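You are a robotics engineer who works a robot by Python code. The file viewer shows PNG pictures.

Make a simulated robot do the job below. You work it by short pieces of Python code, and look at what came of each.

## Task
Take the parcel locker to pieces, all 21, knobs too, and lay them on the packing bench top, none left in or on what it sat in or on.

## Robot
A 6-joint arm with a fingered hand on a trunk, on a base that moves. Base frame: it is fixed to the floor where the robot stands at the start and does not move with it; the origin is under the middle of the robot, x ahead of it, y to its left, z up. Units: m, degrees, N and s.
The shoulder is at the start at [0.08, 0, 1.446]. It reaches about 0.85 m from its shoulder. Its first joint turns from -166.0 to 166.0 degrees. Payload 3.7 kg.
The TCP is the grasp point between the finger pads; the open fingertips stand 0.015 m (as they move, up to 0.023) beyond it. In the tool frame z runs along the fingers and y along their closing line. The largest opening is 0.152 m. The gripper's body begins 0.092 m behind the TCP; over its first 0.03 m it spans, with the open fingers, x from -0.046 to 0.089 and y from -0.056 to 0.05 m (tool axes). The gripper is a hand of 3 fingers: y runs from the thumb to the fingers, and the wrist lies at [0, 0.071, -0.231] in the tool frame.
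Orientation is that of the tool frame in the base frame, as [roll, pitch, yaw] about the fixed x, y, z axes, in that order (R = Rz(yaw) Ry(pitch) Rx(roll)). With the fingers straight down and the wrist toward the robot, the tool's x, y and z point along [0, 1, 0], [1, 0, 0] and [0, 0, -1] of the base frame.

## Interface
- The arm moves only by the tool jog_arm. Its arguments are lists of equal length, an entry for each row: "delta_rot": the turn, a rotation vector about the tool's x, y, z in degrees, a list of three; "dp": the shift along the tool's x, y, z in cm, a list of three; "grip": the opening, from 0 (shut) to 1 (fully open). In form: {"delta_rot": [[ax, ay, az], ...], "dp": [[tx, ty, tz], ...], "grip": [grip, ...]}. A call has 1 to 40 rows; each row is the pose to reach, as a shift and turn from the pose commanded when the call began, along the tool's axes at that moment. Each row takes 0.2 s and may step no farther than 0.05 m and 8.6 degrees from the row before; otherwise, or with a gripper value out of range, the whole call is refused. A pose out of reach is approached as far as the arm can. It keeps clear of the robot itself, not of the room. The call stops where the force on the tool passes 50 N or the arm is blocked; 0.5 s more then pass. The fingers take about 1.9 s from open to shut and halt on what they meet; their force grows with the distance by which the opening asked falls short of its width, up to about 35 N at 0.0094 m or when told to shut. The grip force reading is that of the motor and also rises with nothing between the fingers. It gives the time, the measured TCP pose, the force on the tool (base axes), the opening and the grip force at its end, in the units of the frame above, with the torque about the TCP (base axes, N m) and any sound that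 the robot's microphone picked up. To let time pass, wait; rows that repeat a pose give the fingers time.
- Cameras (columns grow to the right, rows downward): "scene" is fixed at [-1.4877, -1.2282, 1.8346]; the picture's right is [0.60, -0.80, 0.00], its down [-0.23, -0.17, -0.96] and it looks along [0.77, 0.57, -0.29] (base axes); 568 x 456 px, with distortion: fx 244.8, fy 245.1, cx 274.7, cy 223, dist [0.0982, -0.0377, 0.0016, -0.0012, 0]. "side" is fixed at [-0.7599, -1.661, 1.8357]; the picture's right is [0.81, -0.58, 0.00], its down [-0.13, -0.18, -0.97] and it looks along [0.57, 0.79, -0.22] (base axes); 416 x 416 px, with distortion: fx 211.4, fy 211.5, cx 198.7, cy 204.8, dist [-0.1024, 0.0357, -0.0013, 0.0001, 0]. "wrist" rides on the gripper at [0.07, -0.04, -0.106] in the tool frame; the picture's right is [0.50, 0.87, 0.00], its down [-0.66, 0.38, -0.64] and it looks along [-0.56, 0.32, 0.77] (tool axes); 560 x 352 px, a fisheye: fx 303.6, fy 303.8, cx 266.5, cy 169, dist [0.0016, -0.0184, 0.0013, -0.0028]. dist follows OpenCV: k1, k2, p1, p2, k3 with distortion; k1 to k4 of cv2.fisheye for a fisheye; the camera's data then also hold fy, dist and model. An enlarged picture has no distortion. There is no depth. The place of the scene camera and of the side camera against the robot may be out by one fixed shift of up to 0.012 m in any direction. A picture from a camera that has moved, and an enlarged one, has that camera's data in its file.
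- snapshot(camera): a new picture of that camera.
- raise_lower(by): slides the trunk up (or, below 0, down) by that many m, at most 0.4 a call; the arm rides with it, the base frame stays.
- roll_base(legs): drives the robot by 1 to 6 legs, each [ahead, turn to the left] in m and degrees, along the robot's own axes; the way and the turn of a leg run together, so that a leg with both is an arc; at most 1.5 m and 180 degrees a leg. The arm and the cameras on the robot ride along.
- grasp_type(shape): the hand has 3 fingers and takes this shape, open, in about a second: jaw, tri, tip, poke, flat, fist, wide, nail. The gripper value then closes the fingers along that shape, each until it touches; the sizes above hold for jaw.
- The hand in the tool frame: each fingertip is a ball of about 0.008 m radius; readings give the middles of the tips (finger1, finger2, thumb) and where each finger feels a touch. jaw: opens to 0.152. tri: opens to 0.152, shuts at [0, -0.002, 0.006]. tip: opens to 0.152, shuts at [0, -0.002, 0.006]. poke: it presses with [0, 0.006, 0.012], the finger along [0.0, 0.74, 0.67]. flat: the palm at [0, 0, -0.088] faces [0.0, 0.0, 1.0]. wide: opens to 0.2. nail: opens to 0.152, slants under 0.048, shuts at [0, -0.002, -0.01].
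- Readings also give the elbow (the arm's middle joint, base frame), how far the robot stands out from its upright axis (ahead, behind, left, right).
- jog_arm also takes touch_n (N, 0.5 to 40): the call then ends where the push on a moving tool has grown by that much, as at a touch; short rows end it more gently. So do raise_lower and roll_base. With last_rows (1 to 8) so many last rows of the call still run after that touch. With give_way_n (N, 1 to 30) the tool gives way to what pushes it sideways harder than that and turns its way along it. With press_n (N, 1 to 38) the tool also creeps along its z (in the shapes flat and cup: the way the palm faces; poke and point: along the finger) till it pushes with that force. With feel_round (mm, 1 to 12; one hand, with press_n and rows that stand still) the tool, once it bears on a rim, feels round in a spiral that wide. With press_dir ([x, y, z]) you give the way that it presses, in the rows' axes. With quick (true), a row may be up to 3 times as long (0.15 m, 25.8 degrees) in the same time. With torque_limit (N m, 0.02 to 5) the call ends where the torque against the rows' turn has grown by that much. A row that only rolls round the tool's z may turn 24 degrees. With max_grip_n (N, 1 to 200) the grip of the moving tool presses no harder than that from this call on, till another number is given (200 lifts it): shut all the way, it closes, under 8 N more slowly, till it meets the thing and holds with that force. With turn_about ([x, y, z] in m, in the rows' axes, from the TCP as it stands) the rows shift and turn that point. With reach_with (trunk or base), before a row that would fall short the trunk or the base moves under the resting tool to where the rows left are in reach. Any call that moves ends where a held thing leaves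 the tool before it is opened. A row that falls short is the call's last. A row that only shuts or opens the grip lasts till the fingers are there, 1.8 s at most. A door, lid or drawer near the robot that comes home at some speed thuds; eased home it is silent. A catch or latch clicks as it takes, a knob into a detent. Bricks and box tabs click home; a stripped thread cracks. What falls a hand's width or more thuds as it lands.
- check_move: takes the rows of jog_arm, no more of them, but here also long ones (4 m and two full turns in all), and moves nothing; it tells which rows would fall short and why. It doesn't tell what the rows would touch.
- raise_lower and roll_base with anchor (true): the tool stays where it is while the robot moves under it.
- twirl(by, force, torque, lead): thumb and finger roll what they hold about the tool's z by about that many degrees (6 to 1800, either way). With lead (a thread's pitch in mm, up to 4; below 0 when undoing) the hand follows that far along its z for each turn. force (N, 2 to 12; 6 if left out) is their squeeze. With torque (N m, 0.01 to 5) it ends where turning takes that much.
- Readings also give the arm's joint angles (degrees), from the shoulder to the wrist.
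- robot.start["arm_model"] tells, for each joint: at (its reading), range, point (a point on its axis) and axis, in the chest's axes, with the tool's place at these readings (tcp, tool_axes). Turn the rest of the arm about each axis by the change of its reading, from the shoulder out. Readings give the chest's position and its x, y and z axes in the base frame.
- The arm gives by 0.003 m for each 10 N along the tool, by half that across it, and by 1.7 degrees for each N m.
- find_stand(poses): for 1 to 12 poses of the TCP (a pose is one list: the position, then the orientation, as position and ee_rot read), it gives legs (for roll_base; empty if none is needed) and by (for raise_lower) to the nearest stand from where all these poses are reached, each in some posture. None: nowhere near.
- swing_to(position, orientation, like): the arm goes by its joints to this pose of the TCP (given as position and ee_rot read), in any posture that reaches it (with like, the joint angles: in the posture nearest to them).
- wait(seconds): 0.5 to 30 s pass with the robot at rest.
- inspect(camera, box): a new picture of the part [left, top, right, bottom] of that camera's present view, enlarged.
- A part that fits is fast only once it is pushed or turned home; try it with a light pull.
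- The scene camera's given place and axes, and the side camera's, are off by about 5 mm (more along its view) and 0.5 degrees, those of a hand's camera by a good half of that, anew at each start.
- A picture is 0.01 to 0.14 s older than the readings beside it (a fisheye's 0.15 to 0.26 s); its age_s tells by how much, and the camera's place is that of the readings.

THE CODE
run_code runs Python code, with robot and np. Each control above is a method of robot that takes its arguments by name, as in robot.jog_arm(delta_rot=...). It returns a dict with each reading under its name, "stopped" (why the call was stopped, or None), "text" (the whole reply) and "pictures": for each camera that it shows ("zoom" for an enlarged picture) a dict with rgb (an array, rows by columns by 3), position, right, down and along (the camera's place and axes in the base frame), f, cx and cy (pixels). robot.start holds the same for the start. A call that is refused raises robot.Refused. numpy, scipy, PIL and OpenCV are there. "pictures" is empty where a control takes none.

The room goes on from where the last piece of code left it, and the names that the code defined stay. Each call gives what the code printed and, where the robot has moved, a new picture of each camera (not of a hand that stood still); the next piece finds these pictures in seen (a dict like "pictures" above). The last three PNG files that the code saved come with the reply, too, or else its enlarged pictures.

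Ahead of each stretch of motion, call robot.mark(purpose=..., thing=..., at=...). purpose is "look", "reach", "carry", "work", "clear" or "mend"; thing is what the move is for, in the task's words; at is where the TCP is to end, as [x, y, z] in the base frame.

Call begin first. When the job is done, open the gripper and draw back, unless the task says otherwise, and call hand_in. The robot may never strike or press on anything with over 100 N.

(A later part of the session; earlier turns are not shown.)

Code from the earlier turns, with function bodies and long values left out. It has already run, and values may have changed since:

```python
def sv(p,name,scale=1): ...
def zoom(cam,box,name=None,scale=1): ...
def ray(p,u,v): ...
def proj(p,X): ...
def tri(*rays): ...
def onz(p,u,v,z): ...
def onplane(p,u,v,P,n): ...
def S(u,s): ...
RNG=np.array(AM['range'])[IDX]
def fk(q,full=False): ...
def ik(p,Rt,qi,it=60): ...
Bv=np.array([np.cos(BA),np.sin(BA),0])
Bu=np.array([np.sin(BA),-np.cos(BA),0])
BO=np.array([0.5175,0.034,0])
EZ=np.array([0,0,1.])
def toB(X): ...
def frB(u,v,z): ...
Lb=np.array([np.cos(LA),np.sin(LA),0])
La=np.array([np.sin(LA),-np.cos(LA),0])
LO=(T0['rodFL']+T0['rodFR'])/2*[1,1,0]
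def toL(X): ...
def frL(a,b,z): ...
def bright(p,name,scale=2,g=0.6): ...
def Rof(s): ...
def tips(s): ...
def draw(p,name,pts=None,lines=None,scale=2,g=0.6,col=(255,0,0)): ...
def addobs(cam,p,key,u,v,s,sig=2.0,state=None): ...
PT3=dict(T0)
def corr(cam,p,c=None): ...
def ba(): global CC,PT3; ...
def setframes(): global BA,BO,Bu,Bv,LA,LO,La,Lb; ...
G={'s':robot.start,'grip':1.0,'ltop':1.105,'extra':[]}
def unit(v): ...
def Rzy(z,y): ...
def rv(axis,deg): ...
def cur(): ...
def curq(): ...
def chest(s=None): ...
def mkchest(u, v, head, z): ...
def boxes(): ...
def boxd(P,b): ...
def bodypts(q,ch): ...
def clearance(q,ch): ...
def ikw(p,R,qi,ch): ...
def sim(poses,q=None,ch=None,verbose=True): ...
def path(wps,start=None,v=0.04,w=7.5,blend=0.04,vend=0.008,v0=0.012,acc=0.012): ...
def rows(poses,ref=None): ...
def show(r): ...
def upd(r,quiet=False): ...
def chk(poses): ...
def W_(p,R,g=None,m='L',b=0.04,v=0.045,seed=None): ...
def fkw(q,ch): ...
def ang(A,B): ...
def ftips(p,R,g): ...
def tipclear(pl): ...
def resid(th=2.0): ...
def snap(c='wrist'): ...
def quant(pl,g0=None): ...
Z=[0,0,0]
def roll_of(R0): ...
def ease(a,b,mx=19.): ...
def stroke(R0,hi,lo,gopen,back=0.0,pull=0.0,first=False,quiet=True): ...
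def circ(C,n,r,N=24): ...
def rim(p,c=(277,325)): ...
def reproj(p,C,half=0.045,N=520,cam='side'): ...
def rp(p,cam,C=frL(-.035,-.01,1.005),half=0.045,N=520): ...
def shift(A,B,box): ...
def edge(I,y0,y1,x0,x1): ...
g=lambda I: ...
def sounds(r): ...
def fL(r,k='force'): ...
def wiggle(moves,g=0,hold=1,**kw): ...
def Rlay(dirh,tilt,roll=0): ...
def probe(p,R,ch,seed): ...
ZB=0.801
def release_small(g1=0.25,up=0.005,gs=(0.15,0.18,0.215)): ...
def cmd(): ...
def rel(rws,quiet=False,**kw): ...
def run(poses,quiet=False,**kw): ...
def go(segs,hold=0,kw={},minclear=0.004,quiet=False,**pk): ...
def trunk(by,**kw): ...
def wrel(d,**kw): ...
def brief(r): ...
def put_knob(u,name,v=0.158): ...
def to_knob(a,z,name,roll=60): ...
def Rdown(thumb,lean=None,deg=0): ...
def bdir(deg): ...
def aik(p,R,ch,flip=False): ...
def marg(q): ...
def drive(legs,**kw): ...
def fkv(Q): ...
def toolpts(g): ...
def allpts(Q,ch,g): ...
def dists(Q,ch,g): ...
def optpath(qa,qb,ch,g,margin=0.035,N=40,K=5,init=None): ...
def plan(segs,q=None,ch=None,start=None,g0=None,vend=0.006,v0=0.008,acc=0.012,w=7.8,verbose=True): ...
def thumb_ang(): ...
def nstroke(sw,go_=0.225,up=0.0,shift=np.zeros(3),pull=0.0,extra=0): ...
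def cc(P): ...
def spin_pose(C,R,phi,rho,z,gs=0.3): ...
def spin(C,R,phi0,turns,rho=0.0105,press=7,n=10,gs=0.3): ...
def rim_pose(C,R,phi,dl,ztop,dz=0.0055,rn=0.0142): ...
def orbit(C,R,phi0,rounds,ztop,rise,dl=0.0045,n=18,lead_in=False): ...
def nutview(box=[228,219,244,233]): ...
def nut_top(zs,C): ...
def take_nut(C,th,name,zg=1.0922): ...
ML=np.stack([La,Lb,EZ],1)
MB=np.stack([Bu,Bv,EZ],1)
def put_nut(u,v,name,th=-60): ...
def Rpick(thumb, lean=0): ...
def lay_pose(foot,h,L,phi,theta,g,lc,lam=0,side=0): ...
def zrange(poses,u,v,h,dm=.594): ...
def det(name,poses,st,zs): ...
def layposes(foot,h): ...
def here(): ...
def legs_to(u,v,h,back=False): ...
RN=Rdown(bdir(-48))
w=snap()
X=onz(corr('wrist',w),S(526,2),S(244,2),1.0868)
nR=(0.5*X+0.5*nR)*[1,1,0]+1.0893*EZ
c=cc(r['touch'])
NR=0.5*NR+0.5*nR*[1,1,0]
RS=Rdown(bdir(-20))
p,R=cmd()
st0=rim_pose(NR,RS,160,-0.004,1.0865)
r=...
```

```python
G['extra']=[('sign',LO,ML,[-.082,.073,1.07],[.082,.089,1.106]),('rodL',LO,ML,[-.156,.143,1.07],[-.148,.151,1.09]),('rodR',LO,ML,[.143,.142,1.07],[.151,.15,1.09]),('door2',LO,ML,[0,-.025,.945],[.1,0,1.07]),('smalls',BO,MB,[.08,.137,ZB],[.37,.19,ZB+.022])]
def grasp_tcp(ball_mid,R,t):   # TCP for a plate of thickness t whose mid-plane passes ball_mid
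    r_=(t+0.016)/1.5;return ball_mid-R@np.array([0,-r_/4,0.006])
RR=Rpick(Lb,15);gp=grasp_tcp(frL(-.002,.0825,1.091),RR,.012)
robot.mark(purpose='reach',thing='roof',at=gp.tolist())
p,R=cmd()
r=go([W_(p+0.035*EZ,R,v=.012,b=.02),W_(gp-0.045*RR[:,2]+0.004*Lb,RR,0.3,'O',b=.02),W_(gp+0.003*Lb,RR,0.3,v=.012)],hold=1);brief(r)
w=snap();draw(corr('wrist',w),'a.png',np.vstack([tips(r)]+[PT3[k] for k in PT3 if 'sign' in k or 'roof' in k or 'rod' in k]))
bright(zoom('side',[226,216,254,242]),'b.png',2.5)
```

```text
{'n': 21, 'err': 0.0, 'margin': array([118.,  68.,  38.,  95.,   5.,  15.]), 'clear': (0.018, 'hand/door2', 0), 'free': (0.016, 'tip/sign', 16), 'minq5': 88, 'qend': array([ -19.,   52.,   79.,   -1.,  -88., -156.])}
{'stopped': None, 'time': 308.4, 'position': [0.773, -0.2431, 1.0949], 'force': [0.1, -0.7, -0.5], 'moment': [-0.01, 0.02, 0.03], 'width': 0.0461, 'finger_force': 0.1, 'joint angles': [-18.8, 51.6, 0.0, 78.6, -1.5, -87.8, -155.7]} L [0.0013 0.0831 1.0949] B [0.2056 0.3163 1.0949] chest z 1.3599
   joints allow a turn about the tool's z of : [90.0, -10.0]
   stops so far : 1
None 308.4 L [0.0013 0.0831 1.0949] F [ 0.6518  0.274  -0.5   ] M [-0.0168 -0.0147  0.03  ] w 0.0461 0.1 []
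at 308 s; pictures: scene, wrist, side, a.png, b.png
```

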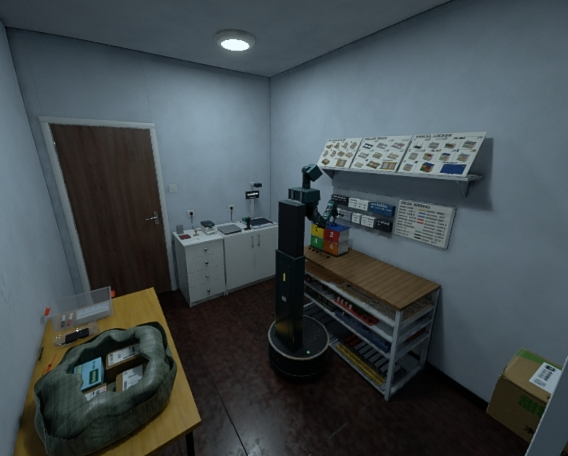

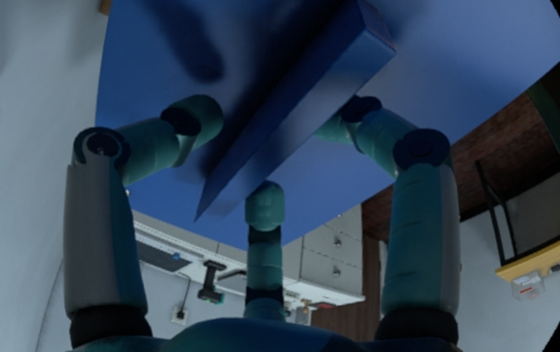

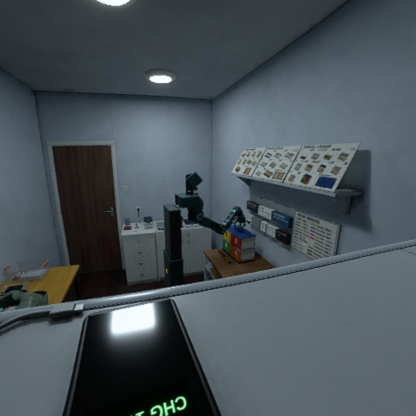

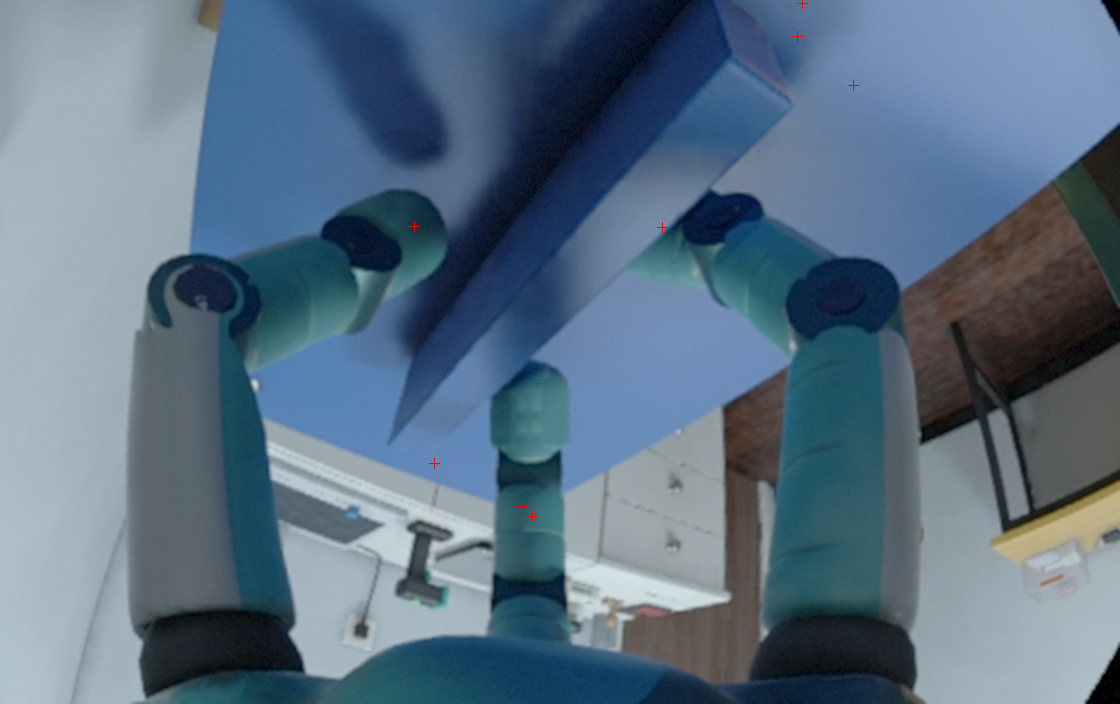

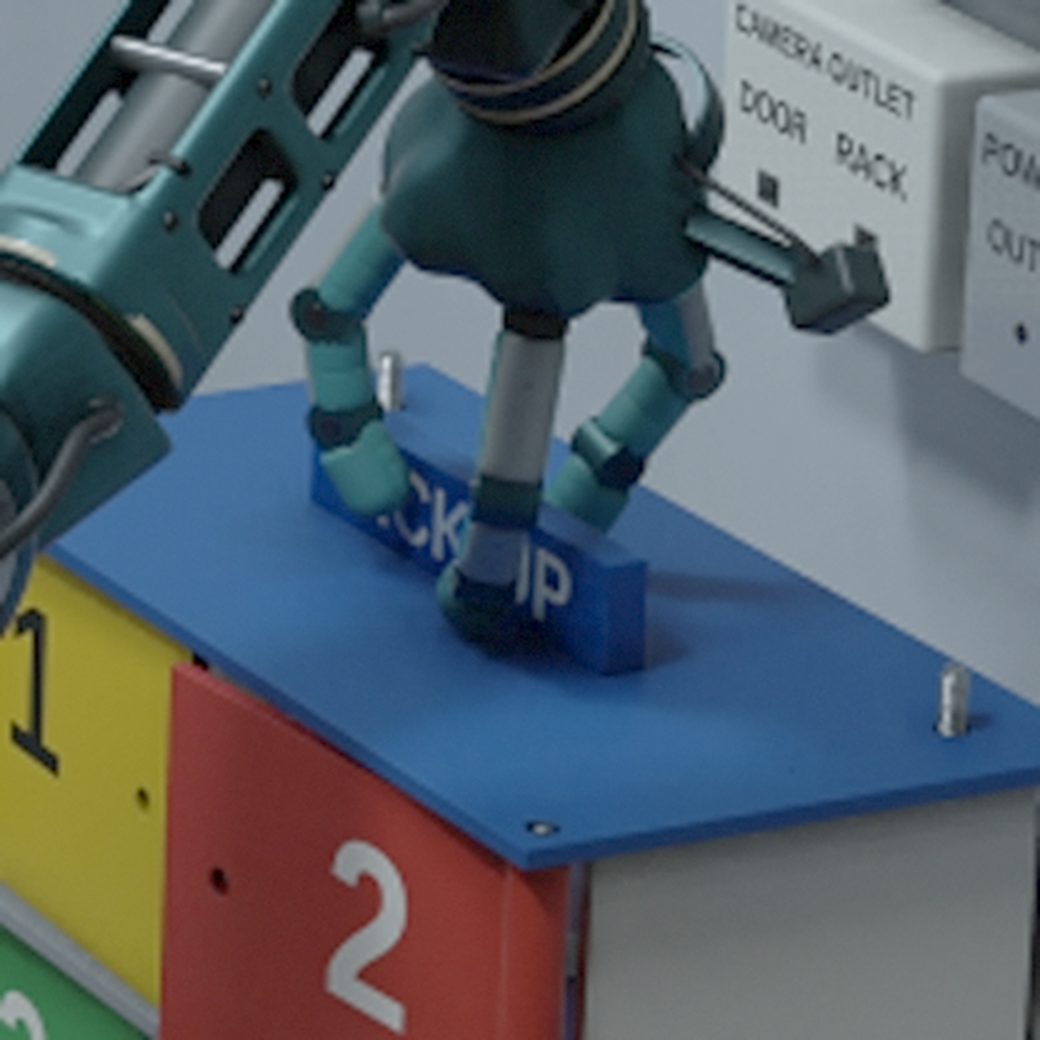

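```python
import inspect as _i
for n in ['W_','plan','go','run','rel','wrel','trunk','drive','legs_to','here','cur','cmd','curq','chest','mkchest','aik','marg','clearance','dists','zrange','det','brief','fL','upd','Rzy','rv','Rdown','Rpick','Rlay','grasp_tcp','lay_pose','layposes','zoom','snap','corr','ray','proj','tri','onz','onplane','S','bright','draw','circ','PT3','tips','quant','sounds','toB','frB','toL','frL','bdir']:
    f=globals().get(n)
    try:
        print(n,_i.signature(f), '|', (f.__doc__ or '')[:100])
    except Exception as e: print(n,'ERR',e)
print({k:(v if k not in('s','info') else '...') for k,v in G.items()})
print(here(),cur(),curq())
print(Bu,Bv,BO,La,Lb,LO)
```

```text
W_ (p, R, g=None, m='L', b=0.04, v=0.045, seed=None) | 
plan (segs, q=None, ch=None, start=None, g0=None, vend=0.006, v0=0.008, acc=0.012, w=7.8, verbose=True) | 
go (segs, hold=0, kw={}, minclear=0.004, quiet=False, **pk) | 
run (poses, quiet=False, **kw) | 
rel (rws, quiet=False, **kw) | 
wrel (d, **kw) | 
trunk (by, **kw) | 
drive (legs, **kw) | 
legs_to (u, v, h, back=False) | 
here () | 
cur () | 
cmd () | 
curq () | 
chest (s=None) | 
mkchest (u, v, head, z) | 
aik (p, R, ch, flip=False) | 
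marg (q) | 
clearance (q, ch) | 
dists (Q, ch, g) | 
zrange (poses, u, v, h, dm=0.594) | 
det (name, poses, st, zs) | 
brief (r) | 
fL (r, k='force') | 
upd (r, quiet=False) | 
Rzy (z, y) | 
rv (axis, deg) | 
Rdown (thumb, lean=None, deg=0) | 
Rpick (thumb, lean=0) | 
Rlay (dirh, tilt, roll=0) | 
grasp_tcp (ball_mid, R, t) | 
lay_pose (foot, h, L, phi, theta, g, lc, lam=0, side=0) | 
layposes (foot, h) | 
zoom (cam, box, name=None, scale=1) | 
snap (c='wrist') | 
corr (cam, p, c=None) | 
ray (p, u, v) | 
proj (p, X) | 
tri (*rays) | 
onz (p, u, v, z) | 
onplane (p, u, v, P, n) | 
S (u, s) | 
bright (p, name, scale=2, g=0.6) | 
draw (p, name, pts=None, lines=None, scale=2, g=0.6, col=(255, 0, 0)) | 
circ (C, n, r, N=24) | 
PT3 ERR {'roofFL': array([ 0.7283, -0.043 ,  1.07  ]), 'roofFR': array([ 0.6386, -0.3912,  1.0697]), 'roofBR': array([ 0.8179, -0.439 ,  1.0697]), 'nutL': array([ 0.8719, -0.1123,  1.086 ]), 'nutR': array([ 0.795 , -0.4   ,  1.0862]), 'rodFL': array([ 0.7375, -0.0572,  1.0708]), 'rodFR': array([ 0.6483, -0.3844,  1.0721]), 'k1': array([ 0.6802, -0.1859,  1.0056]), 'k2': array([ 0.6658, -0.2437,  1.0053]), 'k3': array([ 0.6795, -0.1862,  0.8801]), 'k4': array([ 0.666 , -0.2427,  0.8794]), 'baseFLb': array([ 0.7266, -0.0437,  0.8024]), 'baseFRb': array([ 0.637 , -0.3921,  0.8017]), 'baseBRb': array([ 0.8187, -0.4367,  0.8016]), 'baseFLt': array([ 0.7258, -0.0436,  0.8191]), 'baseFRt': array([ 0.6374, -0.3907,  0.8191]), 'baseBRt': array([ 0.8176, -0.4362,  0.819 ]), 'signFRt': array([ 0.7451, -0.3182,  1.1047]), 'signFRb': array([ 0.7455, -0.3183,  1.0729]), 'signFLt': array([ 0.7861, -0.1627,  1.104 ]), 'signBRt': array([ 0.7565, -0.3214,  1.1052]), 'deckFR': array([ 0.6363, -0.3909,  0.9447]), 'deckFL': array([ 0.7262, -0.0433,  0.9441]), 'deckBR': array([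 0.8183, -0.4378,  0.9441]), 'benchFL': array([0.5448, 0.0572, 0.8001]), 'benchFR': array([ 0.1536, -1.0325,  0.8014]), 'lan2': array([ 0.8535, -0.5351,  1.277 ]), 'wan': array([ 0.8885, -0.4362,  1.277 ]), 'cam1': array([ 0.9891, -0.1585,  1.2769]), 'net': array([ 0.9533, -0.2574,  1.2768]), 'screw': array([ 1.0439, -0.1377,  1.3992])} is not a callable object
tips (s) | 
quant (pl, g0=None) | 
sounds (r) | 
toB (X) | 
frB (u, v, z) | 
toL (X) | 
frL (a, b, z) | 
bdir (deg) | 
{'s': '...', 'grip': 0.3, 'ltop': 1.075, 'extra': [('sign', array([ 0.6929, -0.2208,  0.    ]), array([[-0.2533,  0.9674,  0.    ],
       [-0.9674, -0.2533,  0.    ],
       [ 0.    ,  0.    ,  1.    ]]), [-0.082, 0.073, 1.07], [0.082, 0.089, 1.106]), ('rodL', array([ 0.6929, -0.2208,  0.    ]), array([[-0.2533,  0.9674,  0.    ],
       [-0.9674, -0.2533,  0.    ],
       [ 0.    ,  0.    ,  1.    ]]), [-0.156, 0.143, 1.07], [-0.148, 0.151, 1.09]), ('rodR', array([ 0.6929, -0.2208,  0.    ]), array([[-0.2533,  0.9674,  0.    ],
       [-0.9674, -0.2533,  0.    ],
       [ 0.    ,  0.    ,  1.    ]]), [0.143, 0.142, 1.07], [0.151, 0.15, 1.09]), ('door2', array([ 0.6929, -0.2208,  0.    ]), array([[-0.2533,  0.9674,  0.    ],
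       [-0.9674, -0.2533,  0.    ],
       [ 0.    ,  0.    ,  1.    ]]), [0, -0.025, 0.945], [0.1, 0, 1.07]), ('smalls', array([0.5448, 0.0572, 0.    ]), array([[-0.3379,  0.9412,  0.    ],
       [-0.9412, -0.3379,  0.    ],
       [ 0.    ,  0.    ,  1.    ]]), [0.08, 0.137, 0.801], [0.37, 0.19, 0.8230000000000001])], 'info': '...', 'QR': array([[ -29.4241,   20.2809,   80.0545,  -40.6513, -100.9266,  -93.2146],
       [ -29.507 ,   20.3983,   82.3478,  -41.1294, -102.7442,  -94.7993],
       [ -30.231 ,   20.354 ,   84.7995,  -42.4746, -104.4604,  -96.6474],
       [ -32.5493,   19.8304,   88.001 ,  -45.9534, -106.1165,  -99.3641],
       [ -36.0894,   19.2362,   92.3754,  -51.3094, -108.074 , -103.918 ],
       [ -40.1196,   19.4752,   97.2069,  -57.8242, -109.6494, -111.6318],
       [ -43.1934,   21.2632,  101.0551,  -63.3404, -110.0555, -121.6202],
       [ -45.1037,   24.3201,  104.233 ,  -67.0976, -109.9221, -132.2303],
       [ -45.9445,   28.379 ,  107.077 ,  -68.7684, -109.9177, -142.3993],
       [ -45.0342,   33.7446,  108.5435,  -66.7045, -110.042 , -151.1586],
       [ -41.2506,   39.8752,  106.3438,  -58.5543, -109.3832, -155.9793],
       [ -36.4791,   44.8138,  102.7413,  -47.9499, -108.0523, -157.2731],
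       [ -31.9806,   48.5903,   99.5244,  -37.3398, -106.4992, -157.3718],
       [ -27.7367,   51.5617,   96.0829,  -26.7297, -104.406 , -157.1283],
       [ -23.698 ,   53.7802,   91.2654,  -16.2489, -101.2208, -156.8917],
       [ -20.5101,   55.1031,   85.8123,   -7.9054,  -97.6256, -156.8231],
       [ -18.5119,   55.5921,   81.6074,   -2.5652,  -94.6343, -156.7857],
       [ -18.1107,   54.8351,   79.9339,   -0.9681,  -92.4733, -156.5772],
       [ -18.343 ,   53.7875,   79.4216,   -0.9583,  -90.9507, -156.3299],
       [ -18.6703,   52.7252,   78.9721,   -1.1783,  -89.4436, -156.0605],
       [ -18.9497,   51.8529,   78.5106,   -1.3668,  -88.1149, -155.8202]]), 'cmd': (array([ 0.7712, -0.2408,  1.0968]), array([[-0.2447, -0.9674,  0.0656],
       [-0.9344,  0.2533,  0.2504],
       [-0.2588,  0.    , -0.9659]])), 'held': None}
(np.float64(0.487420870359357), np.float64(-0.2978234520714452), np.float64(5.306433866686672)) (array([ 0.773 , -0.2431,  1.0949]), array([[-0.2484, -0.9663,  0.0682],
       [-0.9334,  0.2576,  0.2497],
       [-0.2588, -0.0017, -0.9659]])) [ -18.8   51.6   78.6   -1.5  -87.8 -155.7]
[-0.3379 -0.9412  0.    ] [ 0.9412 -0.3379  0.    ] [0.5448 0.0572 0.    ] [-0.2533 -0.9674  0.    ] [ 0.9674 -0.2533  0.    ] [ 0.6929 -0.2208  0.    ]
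at 308 s; pictures: none, as the robot has not moved
```

```python
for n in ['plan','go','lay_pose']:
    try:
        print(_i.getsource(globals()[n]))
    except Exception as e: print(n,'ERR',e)
import dis
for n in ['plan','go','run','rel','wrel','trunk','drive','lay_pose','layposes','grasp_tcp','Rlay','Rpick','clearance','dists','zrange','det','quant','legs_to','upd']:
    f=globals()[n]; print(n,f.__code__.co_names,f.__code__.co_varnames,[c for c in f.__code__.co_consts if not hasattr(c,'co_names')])
pw=snap('wrist'); bright(pw,'w.png',2)
zoom('side',[218,218,260,266],'z1.png'); zoom('scene',[285,215,450,335],'z2.png')
```

```text
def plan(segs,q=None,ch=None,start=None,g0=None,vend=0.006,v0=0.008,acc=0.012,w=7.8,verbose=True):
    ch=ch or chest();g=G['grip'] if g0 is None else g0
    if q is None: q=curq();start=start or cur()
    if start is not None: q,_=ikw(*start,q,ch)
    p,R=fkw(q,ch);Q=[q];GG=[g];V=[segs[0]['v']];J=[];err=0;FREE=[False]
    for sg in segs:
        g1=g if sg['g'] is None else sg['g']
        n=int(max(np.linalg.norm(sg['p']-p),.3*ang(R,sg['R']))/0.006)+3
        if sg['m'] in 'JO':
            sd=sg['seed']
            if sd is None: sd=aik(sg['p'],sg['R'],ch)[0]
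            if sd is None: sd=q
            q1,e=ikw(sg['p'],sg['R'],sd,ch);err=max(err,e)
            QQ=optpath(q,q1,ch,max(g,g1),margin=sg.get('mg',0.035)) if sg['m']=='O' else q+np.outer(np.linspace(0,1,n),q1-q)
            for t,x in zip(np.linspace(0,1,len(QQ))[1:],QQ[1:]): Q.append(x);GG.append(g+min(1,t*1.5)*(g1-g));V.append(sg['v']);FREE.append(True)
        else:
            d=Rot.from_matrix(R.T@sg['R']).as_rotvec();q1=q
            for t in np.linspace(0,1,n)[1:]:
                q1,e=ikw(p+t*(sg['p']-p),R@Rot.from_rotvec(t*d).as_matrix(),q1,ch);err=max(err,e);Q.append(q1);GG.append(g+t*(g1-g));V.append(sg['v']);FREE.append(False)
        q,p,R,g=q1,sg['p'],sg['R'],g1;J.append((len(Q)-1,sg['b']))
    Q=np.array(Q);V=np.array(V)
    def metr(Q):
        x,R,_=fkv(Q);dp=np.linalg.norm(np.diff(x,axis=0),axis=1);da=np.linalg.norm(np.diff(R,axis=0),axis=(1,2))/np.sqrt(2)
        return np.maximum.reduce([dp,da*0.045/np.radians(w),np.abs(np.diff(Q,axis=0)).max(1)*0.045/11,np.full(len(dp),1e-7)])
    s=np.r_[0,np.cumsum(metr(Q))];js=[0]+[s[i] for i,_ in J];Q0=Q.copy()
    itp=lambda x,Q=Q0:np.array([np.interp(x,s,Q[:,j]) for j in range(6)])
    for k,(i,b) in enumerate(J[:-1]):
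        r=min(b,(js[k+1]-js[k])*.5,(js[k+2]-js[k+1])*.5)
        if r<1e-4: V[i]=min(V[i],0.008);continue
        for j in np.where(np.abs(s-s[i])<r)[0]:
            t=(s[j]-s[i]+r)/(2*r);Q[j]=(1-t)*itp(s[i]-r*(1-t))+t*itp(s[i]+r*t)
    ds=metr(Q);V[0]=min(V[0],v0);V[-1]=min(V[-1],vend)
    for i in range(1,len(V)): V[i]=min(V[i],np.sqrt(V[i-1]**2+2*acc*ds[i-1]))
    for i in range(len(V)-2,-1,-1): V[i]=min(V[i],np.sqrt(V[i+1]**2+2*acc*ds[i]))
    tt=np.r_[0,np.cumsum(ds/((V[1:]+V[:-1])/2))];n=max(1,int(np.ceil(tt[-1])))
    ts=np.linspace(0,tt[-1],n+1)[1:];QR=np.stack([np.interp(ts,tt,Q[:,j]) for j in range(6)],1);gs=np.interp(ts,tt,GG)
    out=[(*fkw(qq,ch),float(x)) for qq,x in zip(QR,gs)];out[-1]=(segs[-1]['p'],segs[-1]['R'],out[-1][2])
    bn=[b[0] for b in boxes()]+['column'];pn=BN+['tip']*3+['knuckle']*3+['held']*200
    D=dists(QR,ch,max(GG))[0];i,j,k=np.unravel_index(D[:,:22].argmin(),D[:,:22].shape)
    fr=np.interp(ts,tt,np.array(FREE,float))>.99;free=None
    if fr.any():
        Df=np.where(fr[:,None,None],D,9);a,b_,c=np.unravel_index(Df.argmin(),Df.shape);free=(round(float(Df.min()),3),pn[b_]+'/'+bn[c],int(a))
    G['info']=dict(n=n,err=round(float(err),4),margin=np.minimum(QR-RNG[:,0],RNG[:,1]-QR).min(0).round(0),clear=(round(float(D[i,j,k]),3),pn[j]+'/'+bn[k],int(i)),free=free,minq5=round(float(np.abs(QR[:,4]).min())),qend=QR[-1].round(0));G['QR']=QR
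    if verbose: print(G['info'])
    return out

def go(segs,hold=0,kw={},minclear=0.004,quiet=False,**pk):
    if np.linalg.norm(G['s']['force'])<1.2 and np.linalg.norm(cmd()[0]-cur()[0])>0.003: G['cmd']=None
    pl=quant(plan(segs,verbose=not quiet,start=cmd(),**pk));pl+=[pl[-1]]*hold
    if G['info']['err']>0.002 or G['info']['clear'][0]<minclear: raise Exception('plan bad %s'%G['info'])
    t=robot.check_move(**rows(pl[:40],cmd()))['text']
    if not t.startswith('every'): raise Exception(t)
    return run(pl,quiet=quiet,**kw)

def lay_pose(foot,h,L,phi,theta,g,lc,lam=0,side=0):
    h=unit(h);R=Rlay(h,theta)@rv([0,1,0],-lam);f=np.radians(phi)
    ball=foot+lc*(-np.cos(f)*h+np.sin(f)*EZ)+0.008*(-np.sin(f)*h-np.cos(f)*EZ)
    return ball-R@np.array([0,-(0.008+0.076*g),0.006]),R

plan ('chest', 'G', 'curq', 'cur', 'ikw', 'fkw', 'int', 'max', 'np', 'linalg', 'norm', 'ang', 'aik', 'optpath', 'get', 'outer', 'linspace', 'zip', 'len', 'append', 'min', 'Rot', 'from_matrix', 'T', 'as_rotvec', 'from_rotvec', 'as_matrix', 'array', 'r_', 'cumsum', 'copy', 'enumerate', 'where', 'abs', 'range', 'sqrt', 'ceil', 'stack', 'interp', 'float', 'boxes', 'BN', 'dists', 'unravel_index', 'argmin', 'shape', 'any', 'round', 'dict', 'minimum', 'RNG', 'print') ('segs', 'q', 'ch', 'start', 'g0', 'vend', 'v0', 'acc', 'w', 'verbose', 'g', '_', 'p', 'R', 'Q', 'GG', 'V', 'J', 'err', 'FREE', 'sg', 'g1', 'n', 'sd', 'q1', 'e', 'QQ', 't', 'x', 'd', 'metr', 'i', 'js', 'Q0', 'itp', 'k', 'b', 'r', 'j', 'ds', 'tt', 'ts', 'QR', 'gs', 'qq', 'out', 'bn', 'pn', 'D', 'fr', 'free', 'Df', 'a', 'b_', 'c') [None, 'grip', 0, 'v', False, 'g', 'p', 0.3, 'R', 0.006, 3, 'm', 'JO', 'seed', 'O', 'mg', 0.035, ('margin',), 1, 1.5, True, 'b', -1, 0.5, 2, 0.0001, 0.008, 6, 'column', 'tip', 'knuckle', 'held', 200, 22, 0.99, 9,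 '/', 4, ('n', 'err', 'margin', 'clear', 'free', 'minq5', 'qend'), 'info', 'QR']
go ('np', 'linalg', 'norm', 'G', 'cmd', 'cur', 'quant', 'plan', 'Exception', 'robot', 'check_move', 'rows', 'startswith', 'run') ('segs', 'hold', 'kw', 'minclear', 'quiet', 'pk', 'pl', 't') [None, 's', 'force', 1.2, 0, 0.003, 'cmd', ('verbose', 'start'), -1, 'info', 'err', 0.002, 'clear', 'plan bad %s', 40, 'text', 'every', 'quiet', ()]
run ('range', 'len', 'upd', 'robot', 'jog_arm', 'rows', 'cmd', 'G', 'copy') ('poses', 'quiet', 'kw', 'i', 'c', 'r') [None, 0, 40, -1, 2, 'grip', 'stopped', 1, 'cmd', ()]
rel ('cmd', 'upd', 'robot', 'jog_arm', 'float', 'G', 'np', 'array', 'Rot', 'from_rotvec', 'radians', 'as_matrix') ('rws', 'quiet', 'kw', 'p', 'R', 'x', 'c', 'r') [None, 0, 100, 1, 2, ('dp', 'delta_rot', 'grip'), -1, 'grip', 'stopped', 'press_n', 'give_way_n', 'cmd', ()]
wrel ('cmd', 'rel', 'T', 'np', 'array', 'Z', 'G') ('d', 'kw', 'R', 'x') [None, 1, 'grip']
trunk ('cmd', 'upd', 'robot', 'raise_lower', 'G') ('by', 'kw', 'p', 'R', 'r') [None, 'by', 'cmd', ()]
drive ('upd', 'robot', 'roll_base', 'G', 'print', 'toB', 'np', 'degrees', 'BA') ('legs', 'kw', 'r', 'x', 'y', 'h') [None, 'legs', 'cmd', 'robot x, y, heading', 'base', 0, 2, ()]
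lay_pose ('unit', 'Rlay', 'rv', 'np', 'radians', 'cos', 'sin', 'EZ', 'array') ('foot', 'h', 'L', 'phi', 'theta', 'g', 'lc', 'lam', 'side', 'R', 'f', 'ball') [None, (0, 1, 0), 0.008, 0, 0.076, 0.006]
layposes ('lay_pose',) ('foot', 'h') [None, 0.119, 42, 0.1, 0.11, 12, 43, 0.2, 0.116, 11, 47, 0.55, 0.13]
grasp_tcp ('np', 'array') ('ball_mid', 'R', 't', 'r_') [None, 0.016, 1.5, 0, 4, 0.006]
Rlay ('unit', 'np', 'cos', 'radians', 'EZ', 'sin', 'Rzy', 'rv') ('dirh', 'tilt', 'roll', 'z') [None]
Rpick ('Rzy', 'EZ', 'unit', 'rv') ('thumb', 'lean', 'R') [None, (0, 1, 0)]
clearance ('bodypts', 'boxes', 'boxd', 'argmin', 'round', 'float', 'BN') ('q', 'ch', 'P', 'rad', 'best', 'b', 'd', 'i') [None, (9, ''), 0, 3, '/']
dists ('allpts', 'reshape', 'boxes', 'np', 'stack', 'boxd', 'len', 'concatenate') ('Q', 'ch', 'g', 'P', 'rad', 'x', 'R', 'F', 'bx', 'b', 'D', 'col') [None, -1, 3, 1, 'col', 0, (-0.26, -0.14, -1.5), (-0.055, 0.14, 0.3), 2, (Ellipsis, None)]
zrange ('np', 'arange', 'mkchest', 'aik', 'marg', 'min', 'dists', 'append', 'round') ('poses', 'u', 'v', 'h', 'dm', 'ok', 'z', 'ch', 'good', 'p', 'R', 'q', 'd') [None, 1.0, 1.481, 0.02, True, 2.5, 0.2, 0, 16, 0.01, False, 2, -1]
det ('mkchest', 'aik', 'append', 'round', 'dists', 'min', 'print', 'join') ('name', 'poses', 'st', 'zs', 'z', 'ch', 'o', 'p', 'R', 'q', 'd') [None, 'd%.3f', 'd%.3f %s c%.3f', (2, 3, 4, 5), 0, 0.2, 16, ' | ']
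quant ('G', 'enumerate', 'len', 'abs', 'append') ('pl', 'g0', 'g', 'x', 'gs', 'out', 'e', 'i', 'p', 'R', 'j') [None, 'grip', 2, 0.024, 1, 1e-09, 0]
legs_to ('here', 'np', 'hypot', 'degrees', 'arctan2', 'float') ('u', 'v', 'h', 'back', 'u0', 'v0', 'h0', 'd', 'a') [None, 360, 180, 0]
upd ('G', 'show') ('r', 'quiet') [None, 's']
at 308 s; pictures: w.png, z1.png, z2.png
```

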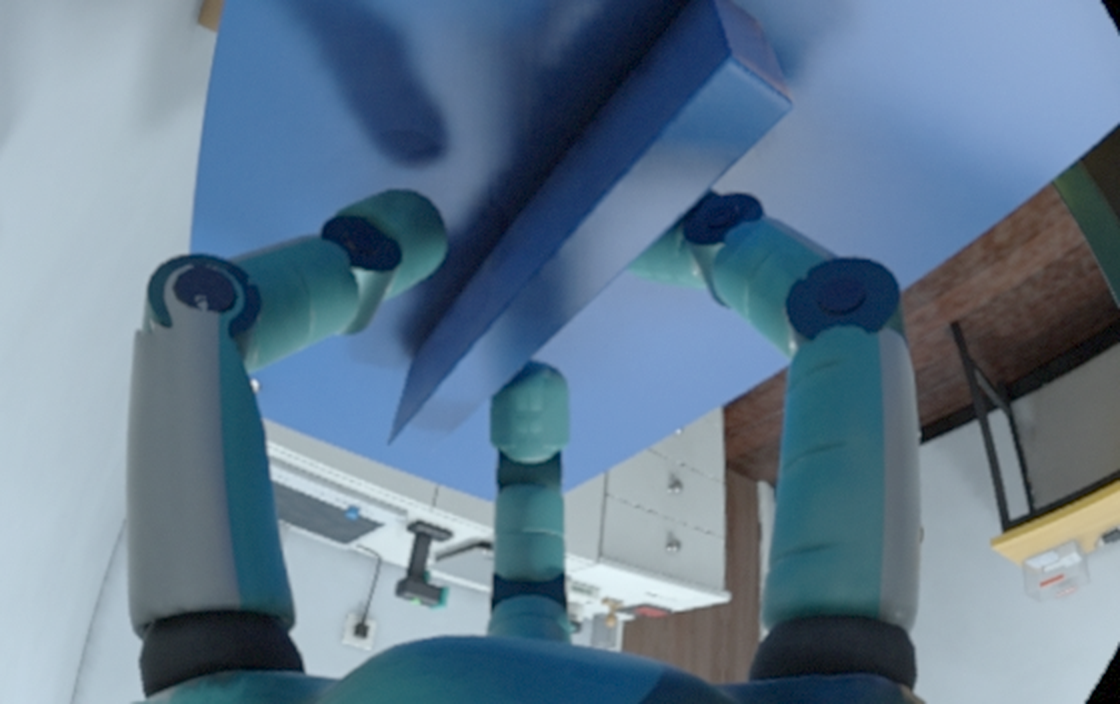

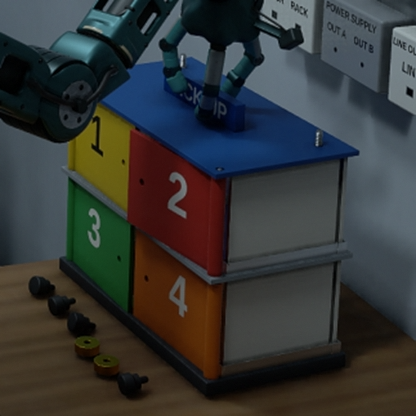

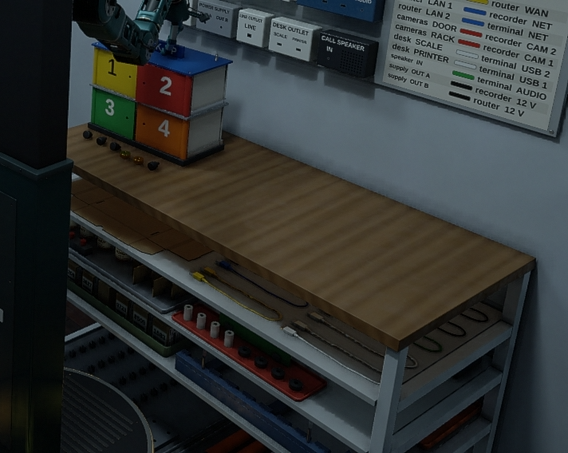

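```python
robot.mark(purpose='reach',thing='roof of the parcel locker',at=[float(x) for x in cmd()[0]])
r=rel([(Z,Z,0.0),(Z,Z,0.0)],quiet=True,max_grip_n=200);brief(r)
print(r['text'][-900:])
pw=snap('wrist');bright(pw,'w.png',2)
```

```text
None 310.3 L [-0.0015  0.0806  1.0969] F [-1.7416 -4.7976  1.3   ] M [-0.0295  0.0336  0.08  ] w 0.0185 0.0 []
time: 310.3
position: [0.7713, -0.2397, 1.0969]
ee_rot: [-179.8, 15.2, -104.8]
force: [-4.2, 2.9, 1.3]
mean force: [-1.43, 1.14, 0.65]
moment: [0.04, 0.02, 0.08]
width: 0.0185
finger_force: 0.0
shape: jaw
fingertips: [[0.0202, 0.0121, 0.0059], [-0.0164, 0.0097, 0.009], [0.0002, -0.0172, 0.0065]]
touch: [-, [-0.0155, 0.0026, 0.008], [-0.0001, -0.011, 0.0048]]
joint angles: [-18.9, 51.6, 0.0, 78.9, -1.3, -88.1, -155.6]
elbow: [0.4632, -0.2991, 1.1755]
joints allow a turn about the tool's z of: [90.0, -10.0]
trunk travel left (down, up): [-0.72, 0.12]
robot x, y, heading: [0.1004, -0.3012, -14.3]
stands out: [0.698, 0.268, 0.304, 0.304]
chest position: [0.0987, -0.3005, 1.3593]
chest axes: [[0.9685, -0.2491, 0.0011], [0.2491, 0.9685, -0.0004], [-0.001, 0.0007, 1.0]]
stops so far: 1
at 310 s; pictures: scene, wrist, side, w.png
```

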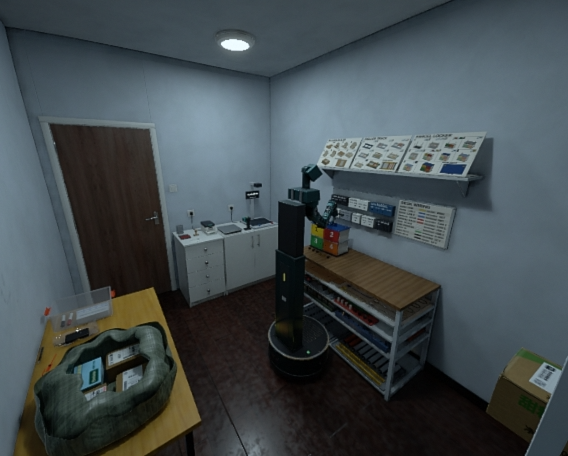

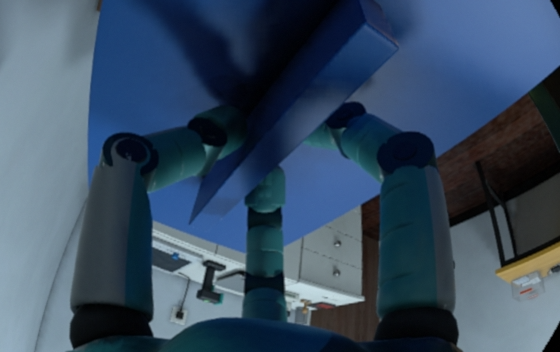

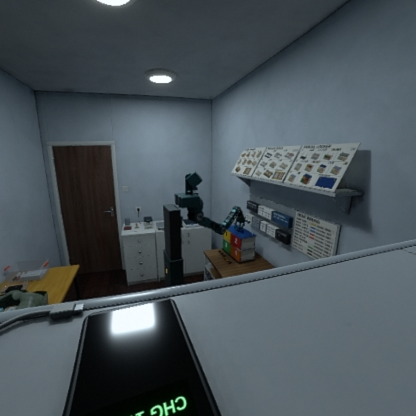

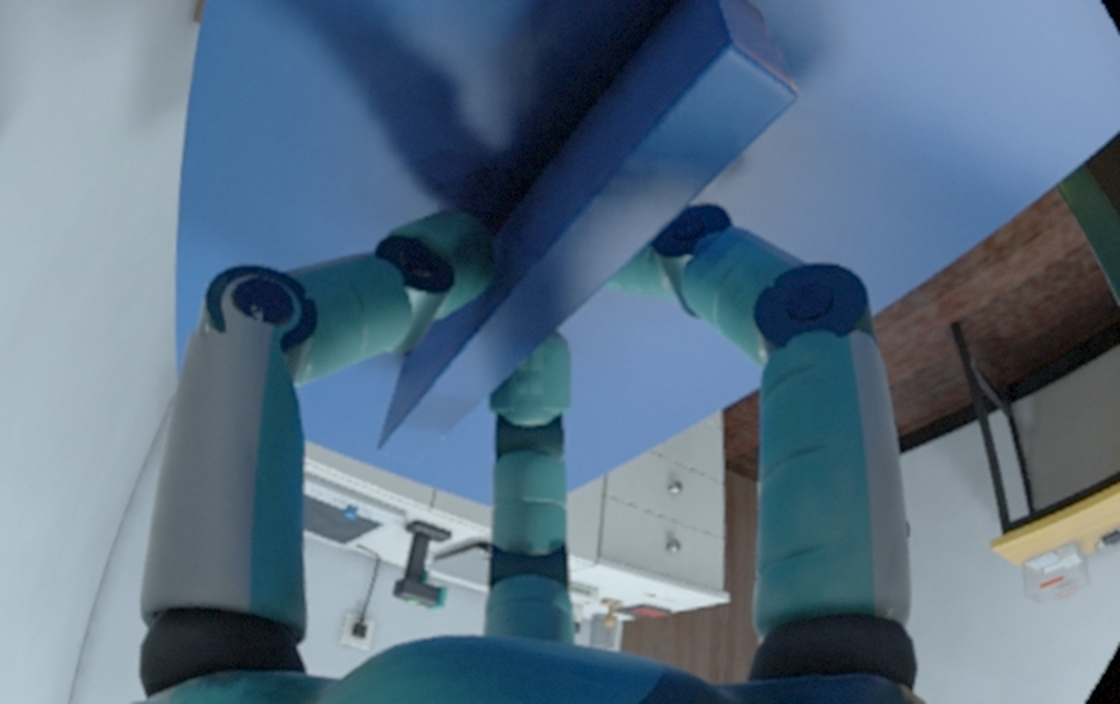

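```python
r=upd(robot.wait(seconds=0.5),True);brief(r);print(r['fingertips'],r['touch'])
```

```text
None 310.8 L [-0.0008  0.0796  1.0968] F [-2.2967 -5.0463  0.4   ] M [0.0016 0.0728 0.08  ] w 0.0169 34.2 []
[[0.0159, 0.0094, 0.0043], [-0.0124, 0.0076, 0.0089], [0.0002, -0.0172, 0.0065]] [[0.0146, 0.0021, 0.0038], [-0.0126, 0.002, 0.0087], [-0.0006, -0.0124, 0.0062]]
at 311 s; pictures: scene, wrist, side
```

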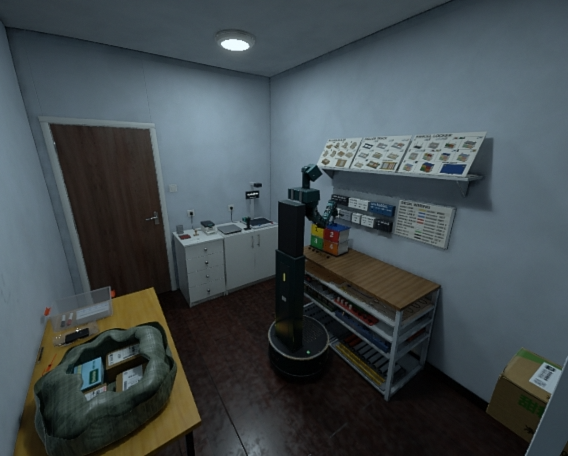

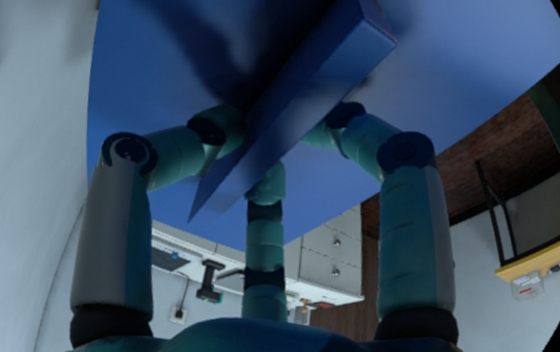

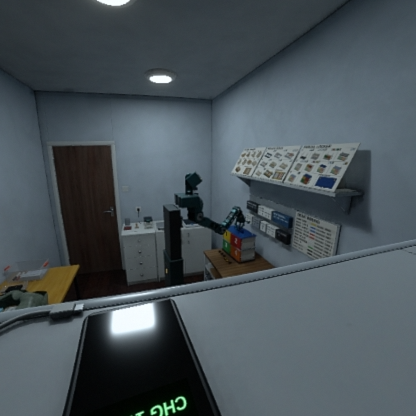

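```python
p0,R0=cmd();off=-0.0035*Lb-0.001*La
robot.mark(purpose='carry',thing='roof of the parcel locker',at=[float(x) for x in p0+off+0.045*EZ])
r=wrel([off+z*EZ for z in (0.002,0.006,0.012,0.02,0.029,0.038,0.044,0.045,0.045)],quiet=True,touch_n=20);brief(r);print(r['fingertips'],r['touch'])
zoom('side',[218,218,260,266],'z1.png');pw=snap('wrist');bright(pw,'w.png',2)
```

```text
None 313.3 L [-0.0005  0.0802  1.1414] F [-1.1148 -0.0851 -2.7   ] M [-0.0656  0.0138  0.01  ] w 0.0165 34.9 []
[[0.0068, 0.0028, -0.0001], [-0.0046, 0.003, 0.0047], [-0.0001, -0.0212, 0.0068]] [[0.0025, 0.0003, 0.0063], [-0.0036, -0.0013, 0.0089], [0.0007, -0.0169, 0.006]]
at 313 s; pictures: scene, wrist, side, z1.png, w.png
```

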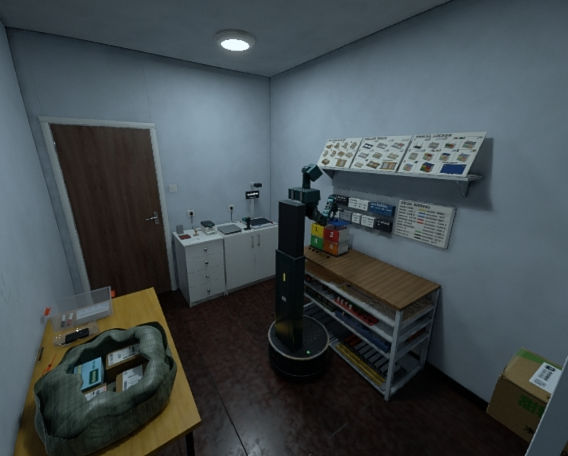

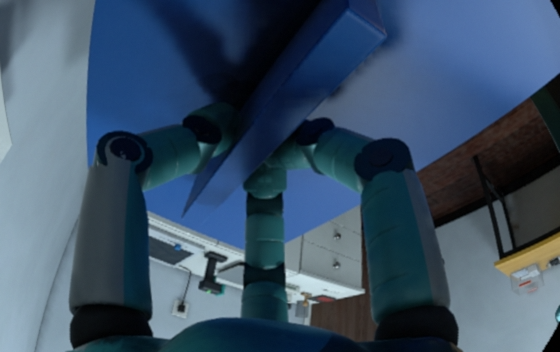

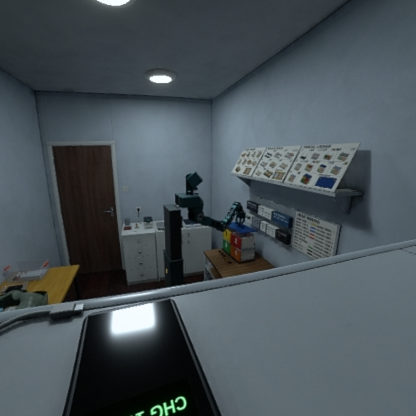

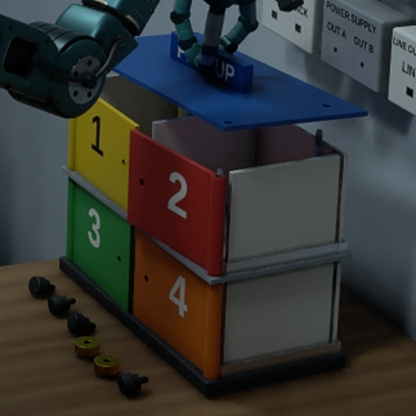

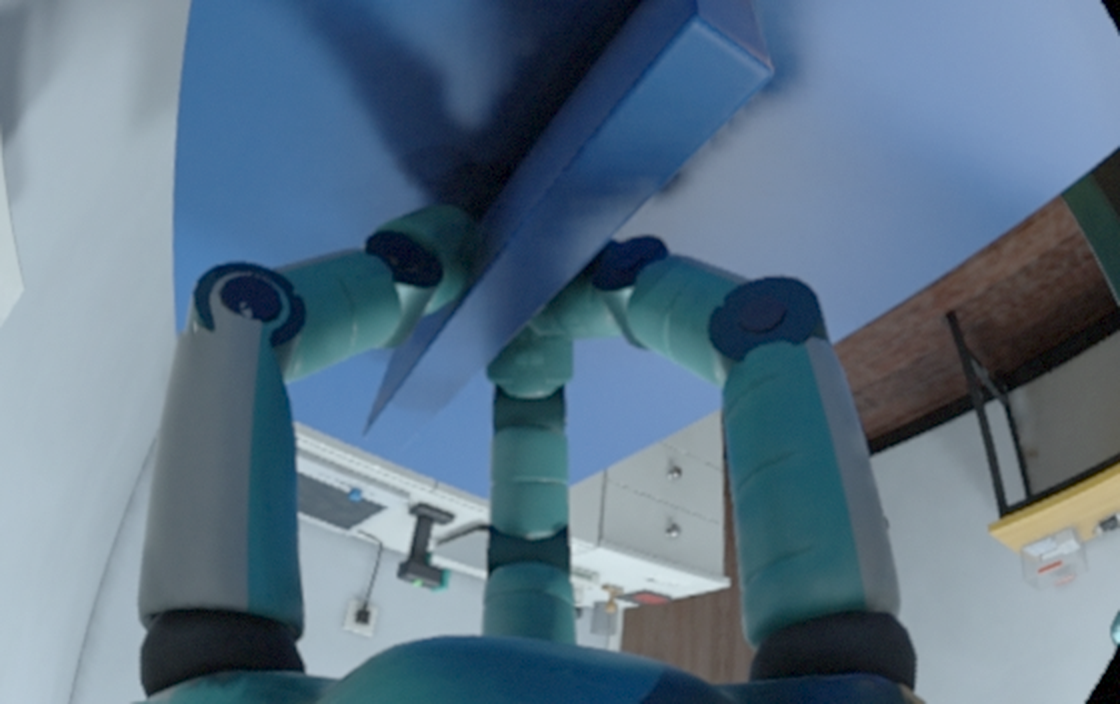

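```python
p,R=cur()
def rect(c,e1,e2): return np.array([c-e1-e2,c+e1-e2,c+e1+e2,c-e1+e2,c-e1-e2])
cR=p+R@np.array([0,-0.0105,0])-0.0253*EZ   # centre of the roof's top face
ps=corr('side',zoom('side',[218,212,260,254]));pc=corr('scene',zoom('scene',[300,205,370,261]))
out=rect(cR,.18*La,.0935*Lb)
draw(ps,'a.png',lines=[out],scale=2);draw(pc,'b.png',lines=[out],scale=2)
print(toL(cR))
```

```text
[-0.0004  0.0907  1.1161]
at 313 s; pictures: a.png, b.png
```

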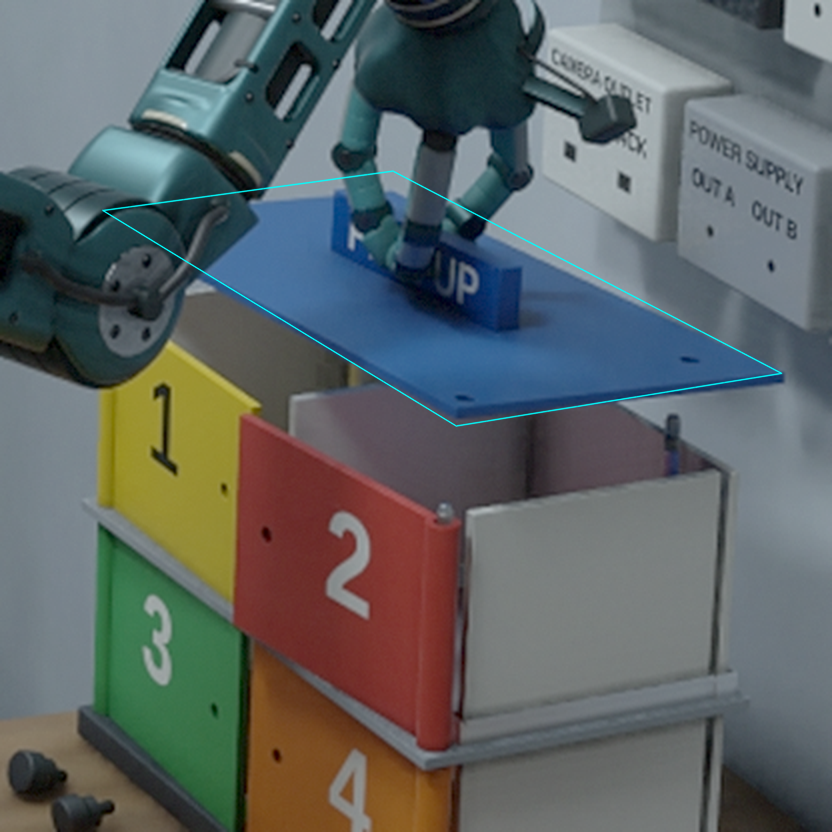

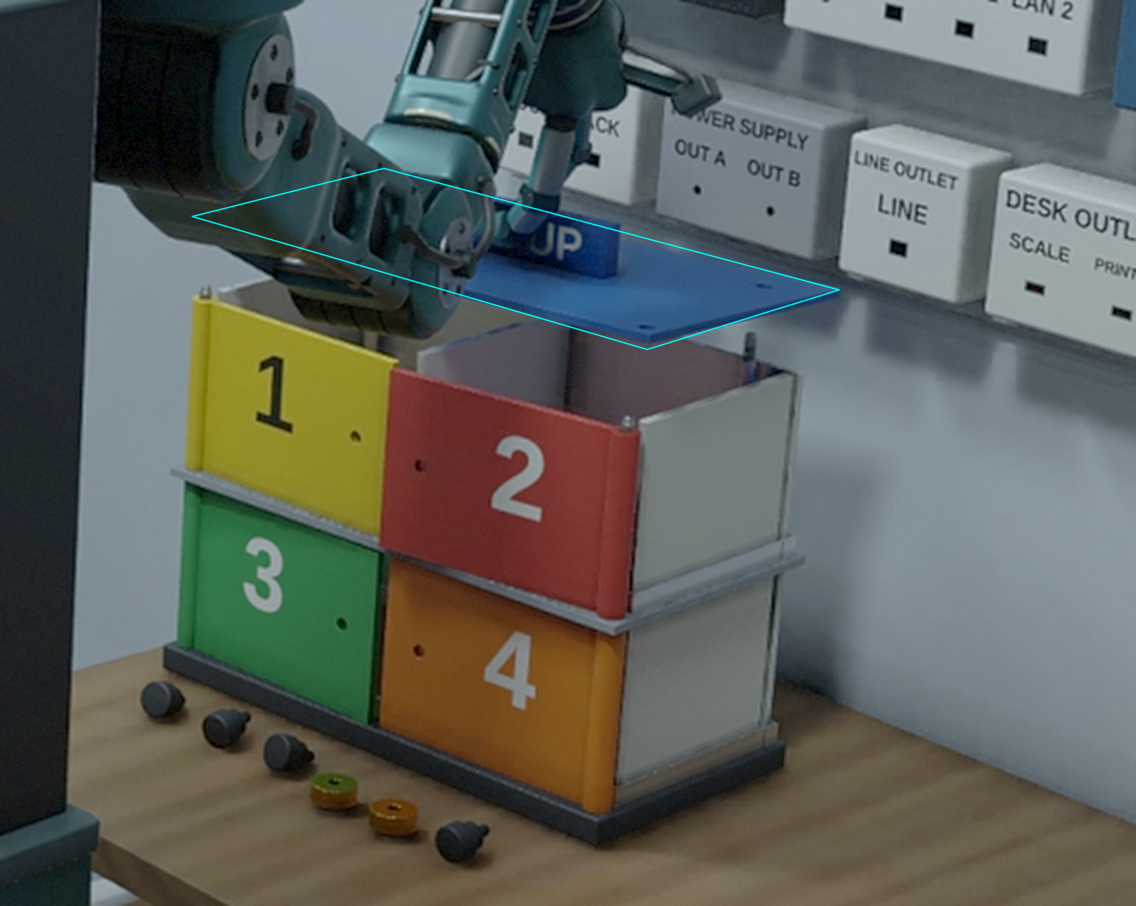

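```python
def sethold(pts,rad=0.004):
    p,R=cur();P=(np.array(pts)-p)@R;G['held']=(P,np.full(len(P),rad))
def rectpts(c,e1,e2,n1=5,n2=3):
    return [c+a*e1+b*e2 for a in np.linspace(-1,1,n1) for b in np.linspace(-1,1,n2)]
sethold(rectpts(cR-0.006*EZ,.18*La,.0935*Lb),0.005)
G['extra']=[e for e in G['extra'] if e[0]!='sign'];G['ltop']=1.068
p,R=cur();cRt=R.T@(cR-p)
def roofpose(u,v,z,thumb):   # z: top face
    R=Rpick(thumb,15);return frB(u,v,z)-R@cRt,R
pc_,Rc_=roofpose(.62,.25,1.15,bdir(-65))
pp_,Rp_=roofpose(1.074,.345,ZB+.005,Bu)
segs=[W_(p+0.03*EZ-0.01*Lb,R,b=.025),W_(pc_,Rc_,m='L',v=.04)]
pl=plan(segs,start=cmd())
for z in (1.05,1.1,1.15,1.2):
    det('put',[(pp_,Rp_),(pp_+.06*EZ,Rp_)],(.68,-.298,-20),[z])
print(RNG)
```

```text
{'n': 14, 'err': 0.0559, 'margin': array([145.,  66.,  31., 137.,   0.,  16.]), 'clear': (0.104, 'cam/wallbox', 0), 'free': None, 'minq5': 97, 'qend': array([  19.,   49.,  114.,  -27., -115., -146.])}
put 1.05 d0.583 [  46.  -28.  -84. -119.] c0.102 | d0.586 [  44.  -28.  -88. -121.] c0.143
put 1.1 d0.585 [  45.  -28.  -79. -116.] c0.127 | d0.583 [  46.  -28.  -85. -120.] c0.158
put 1.15 d0.591 [  40.  -29.  -72. -113.] c0.146 | d0.584 [  46.  -28.  -80. -117.] c0.181
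put 1.2 d0.601 [  30.  -31.  -63. -107.] c0.146 | d0.589 [  42.  -29.  -74. -114.] c0.190
[[-164.  164.]
 [ -66.  124.]
 [   2.  147.]
 [-164.  164.]
 [-115.   55.]
 [-172.  172.]]
at 313 s; pictures: none, as the robot has not moved
```

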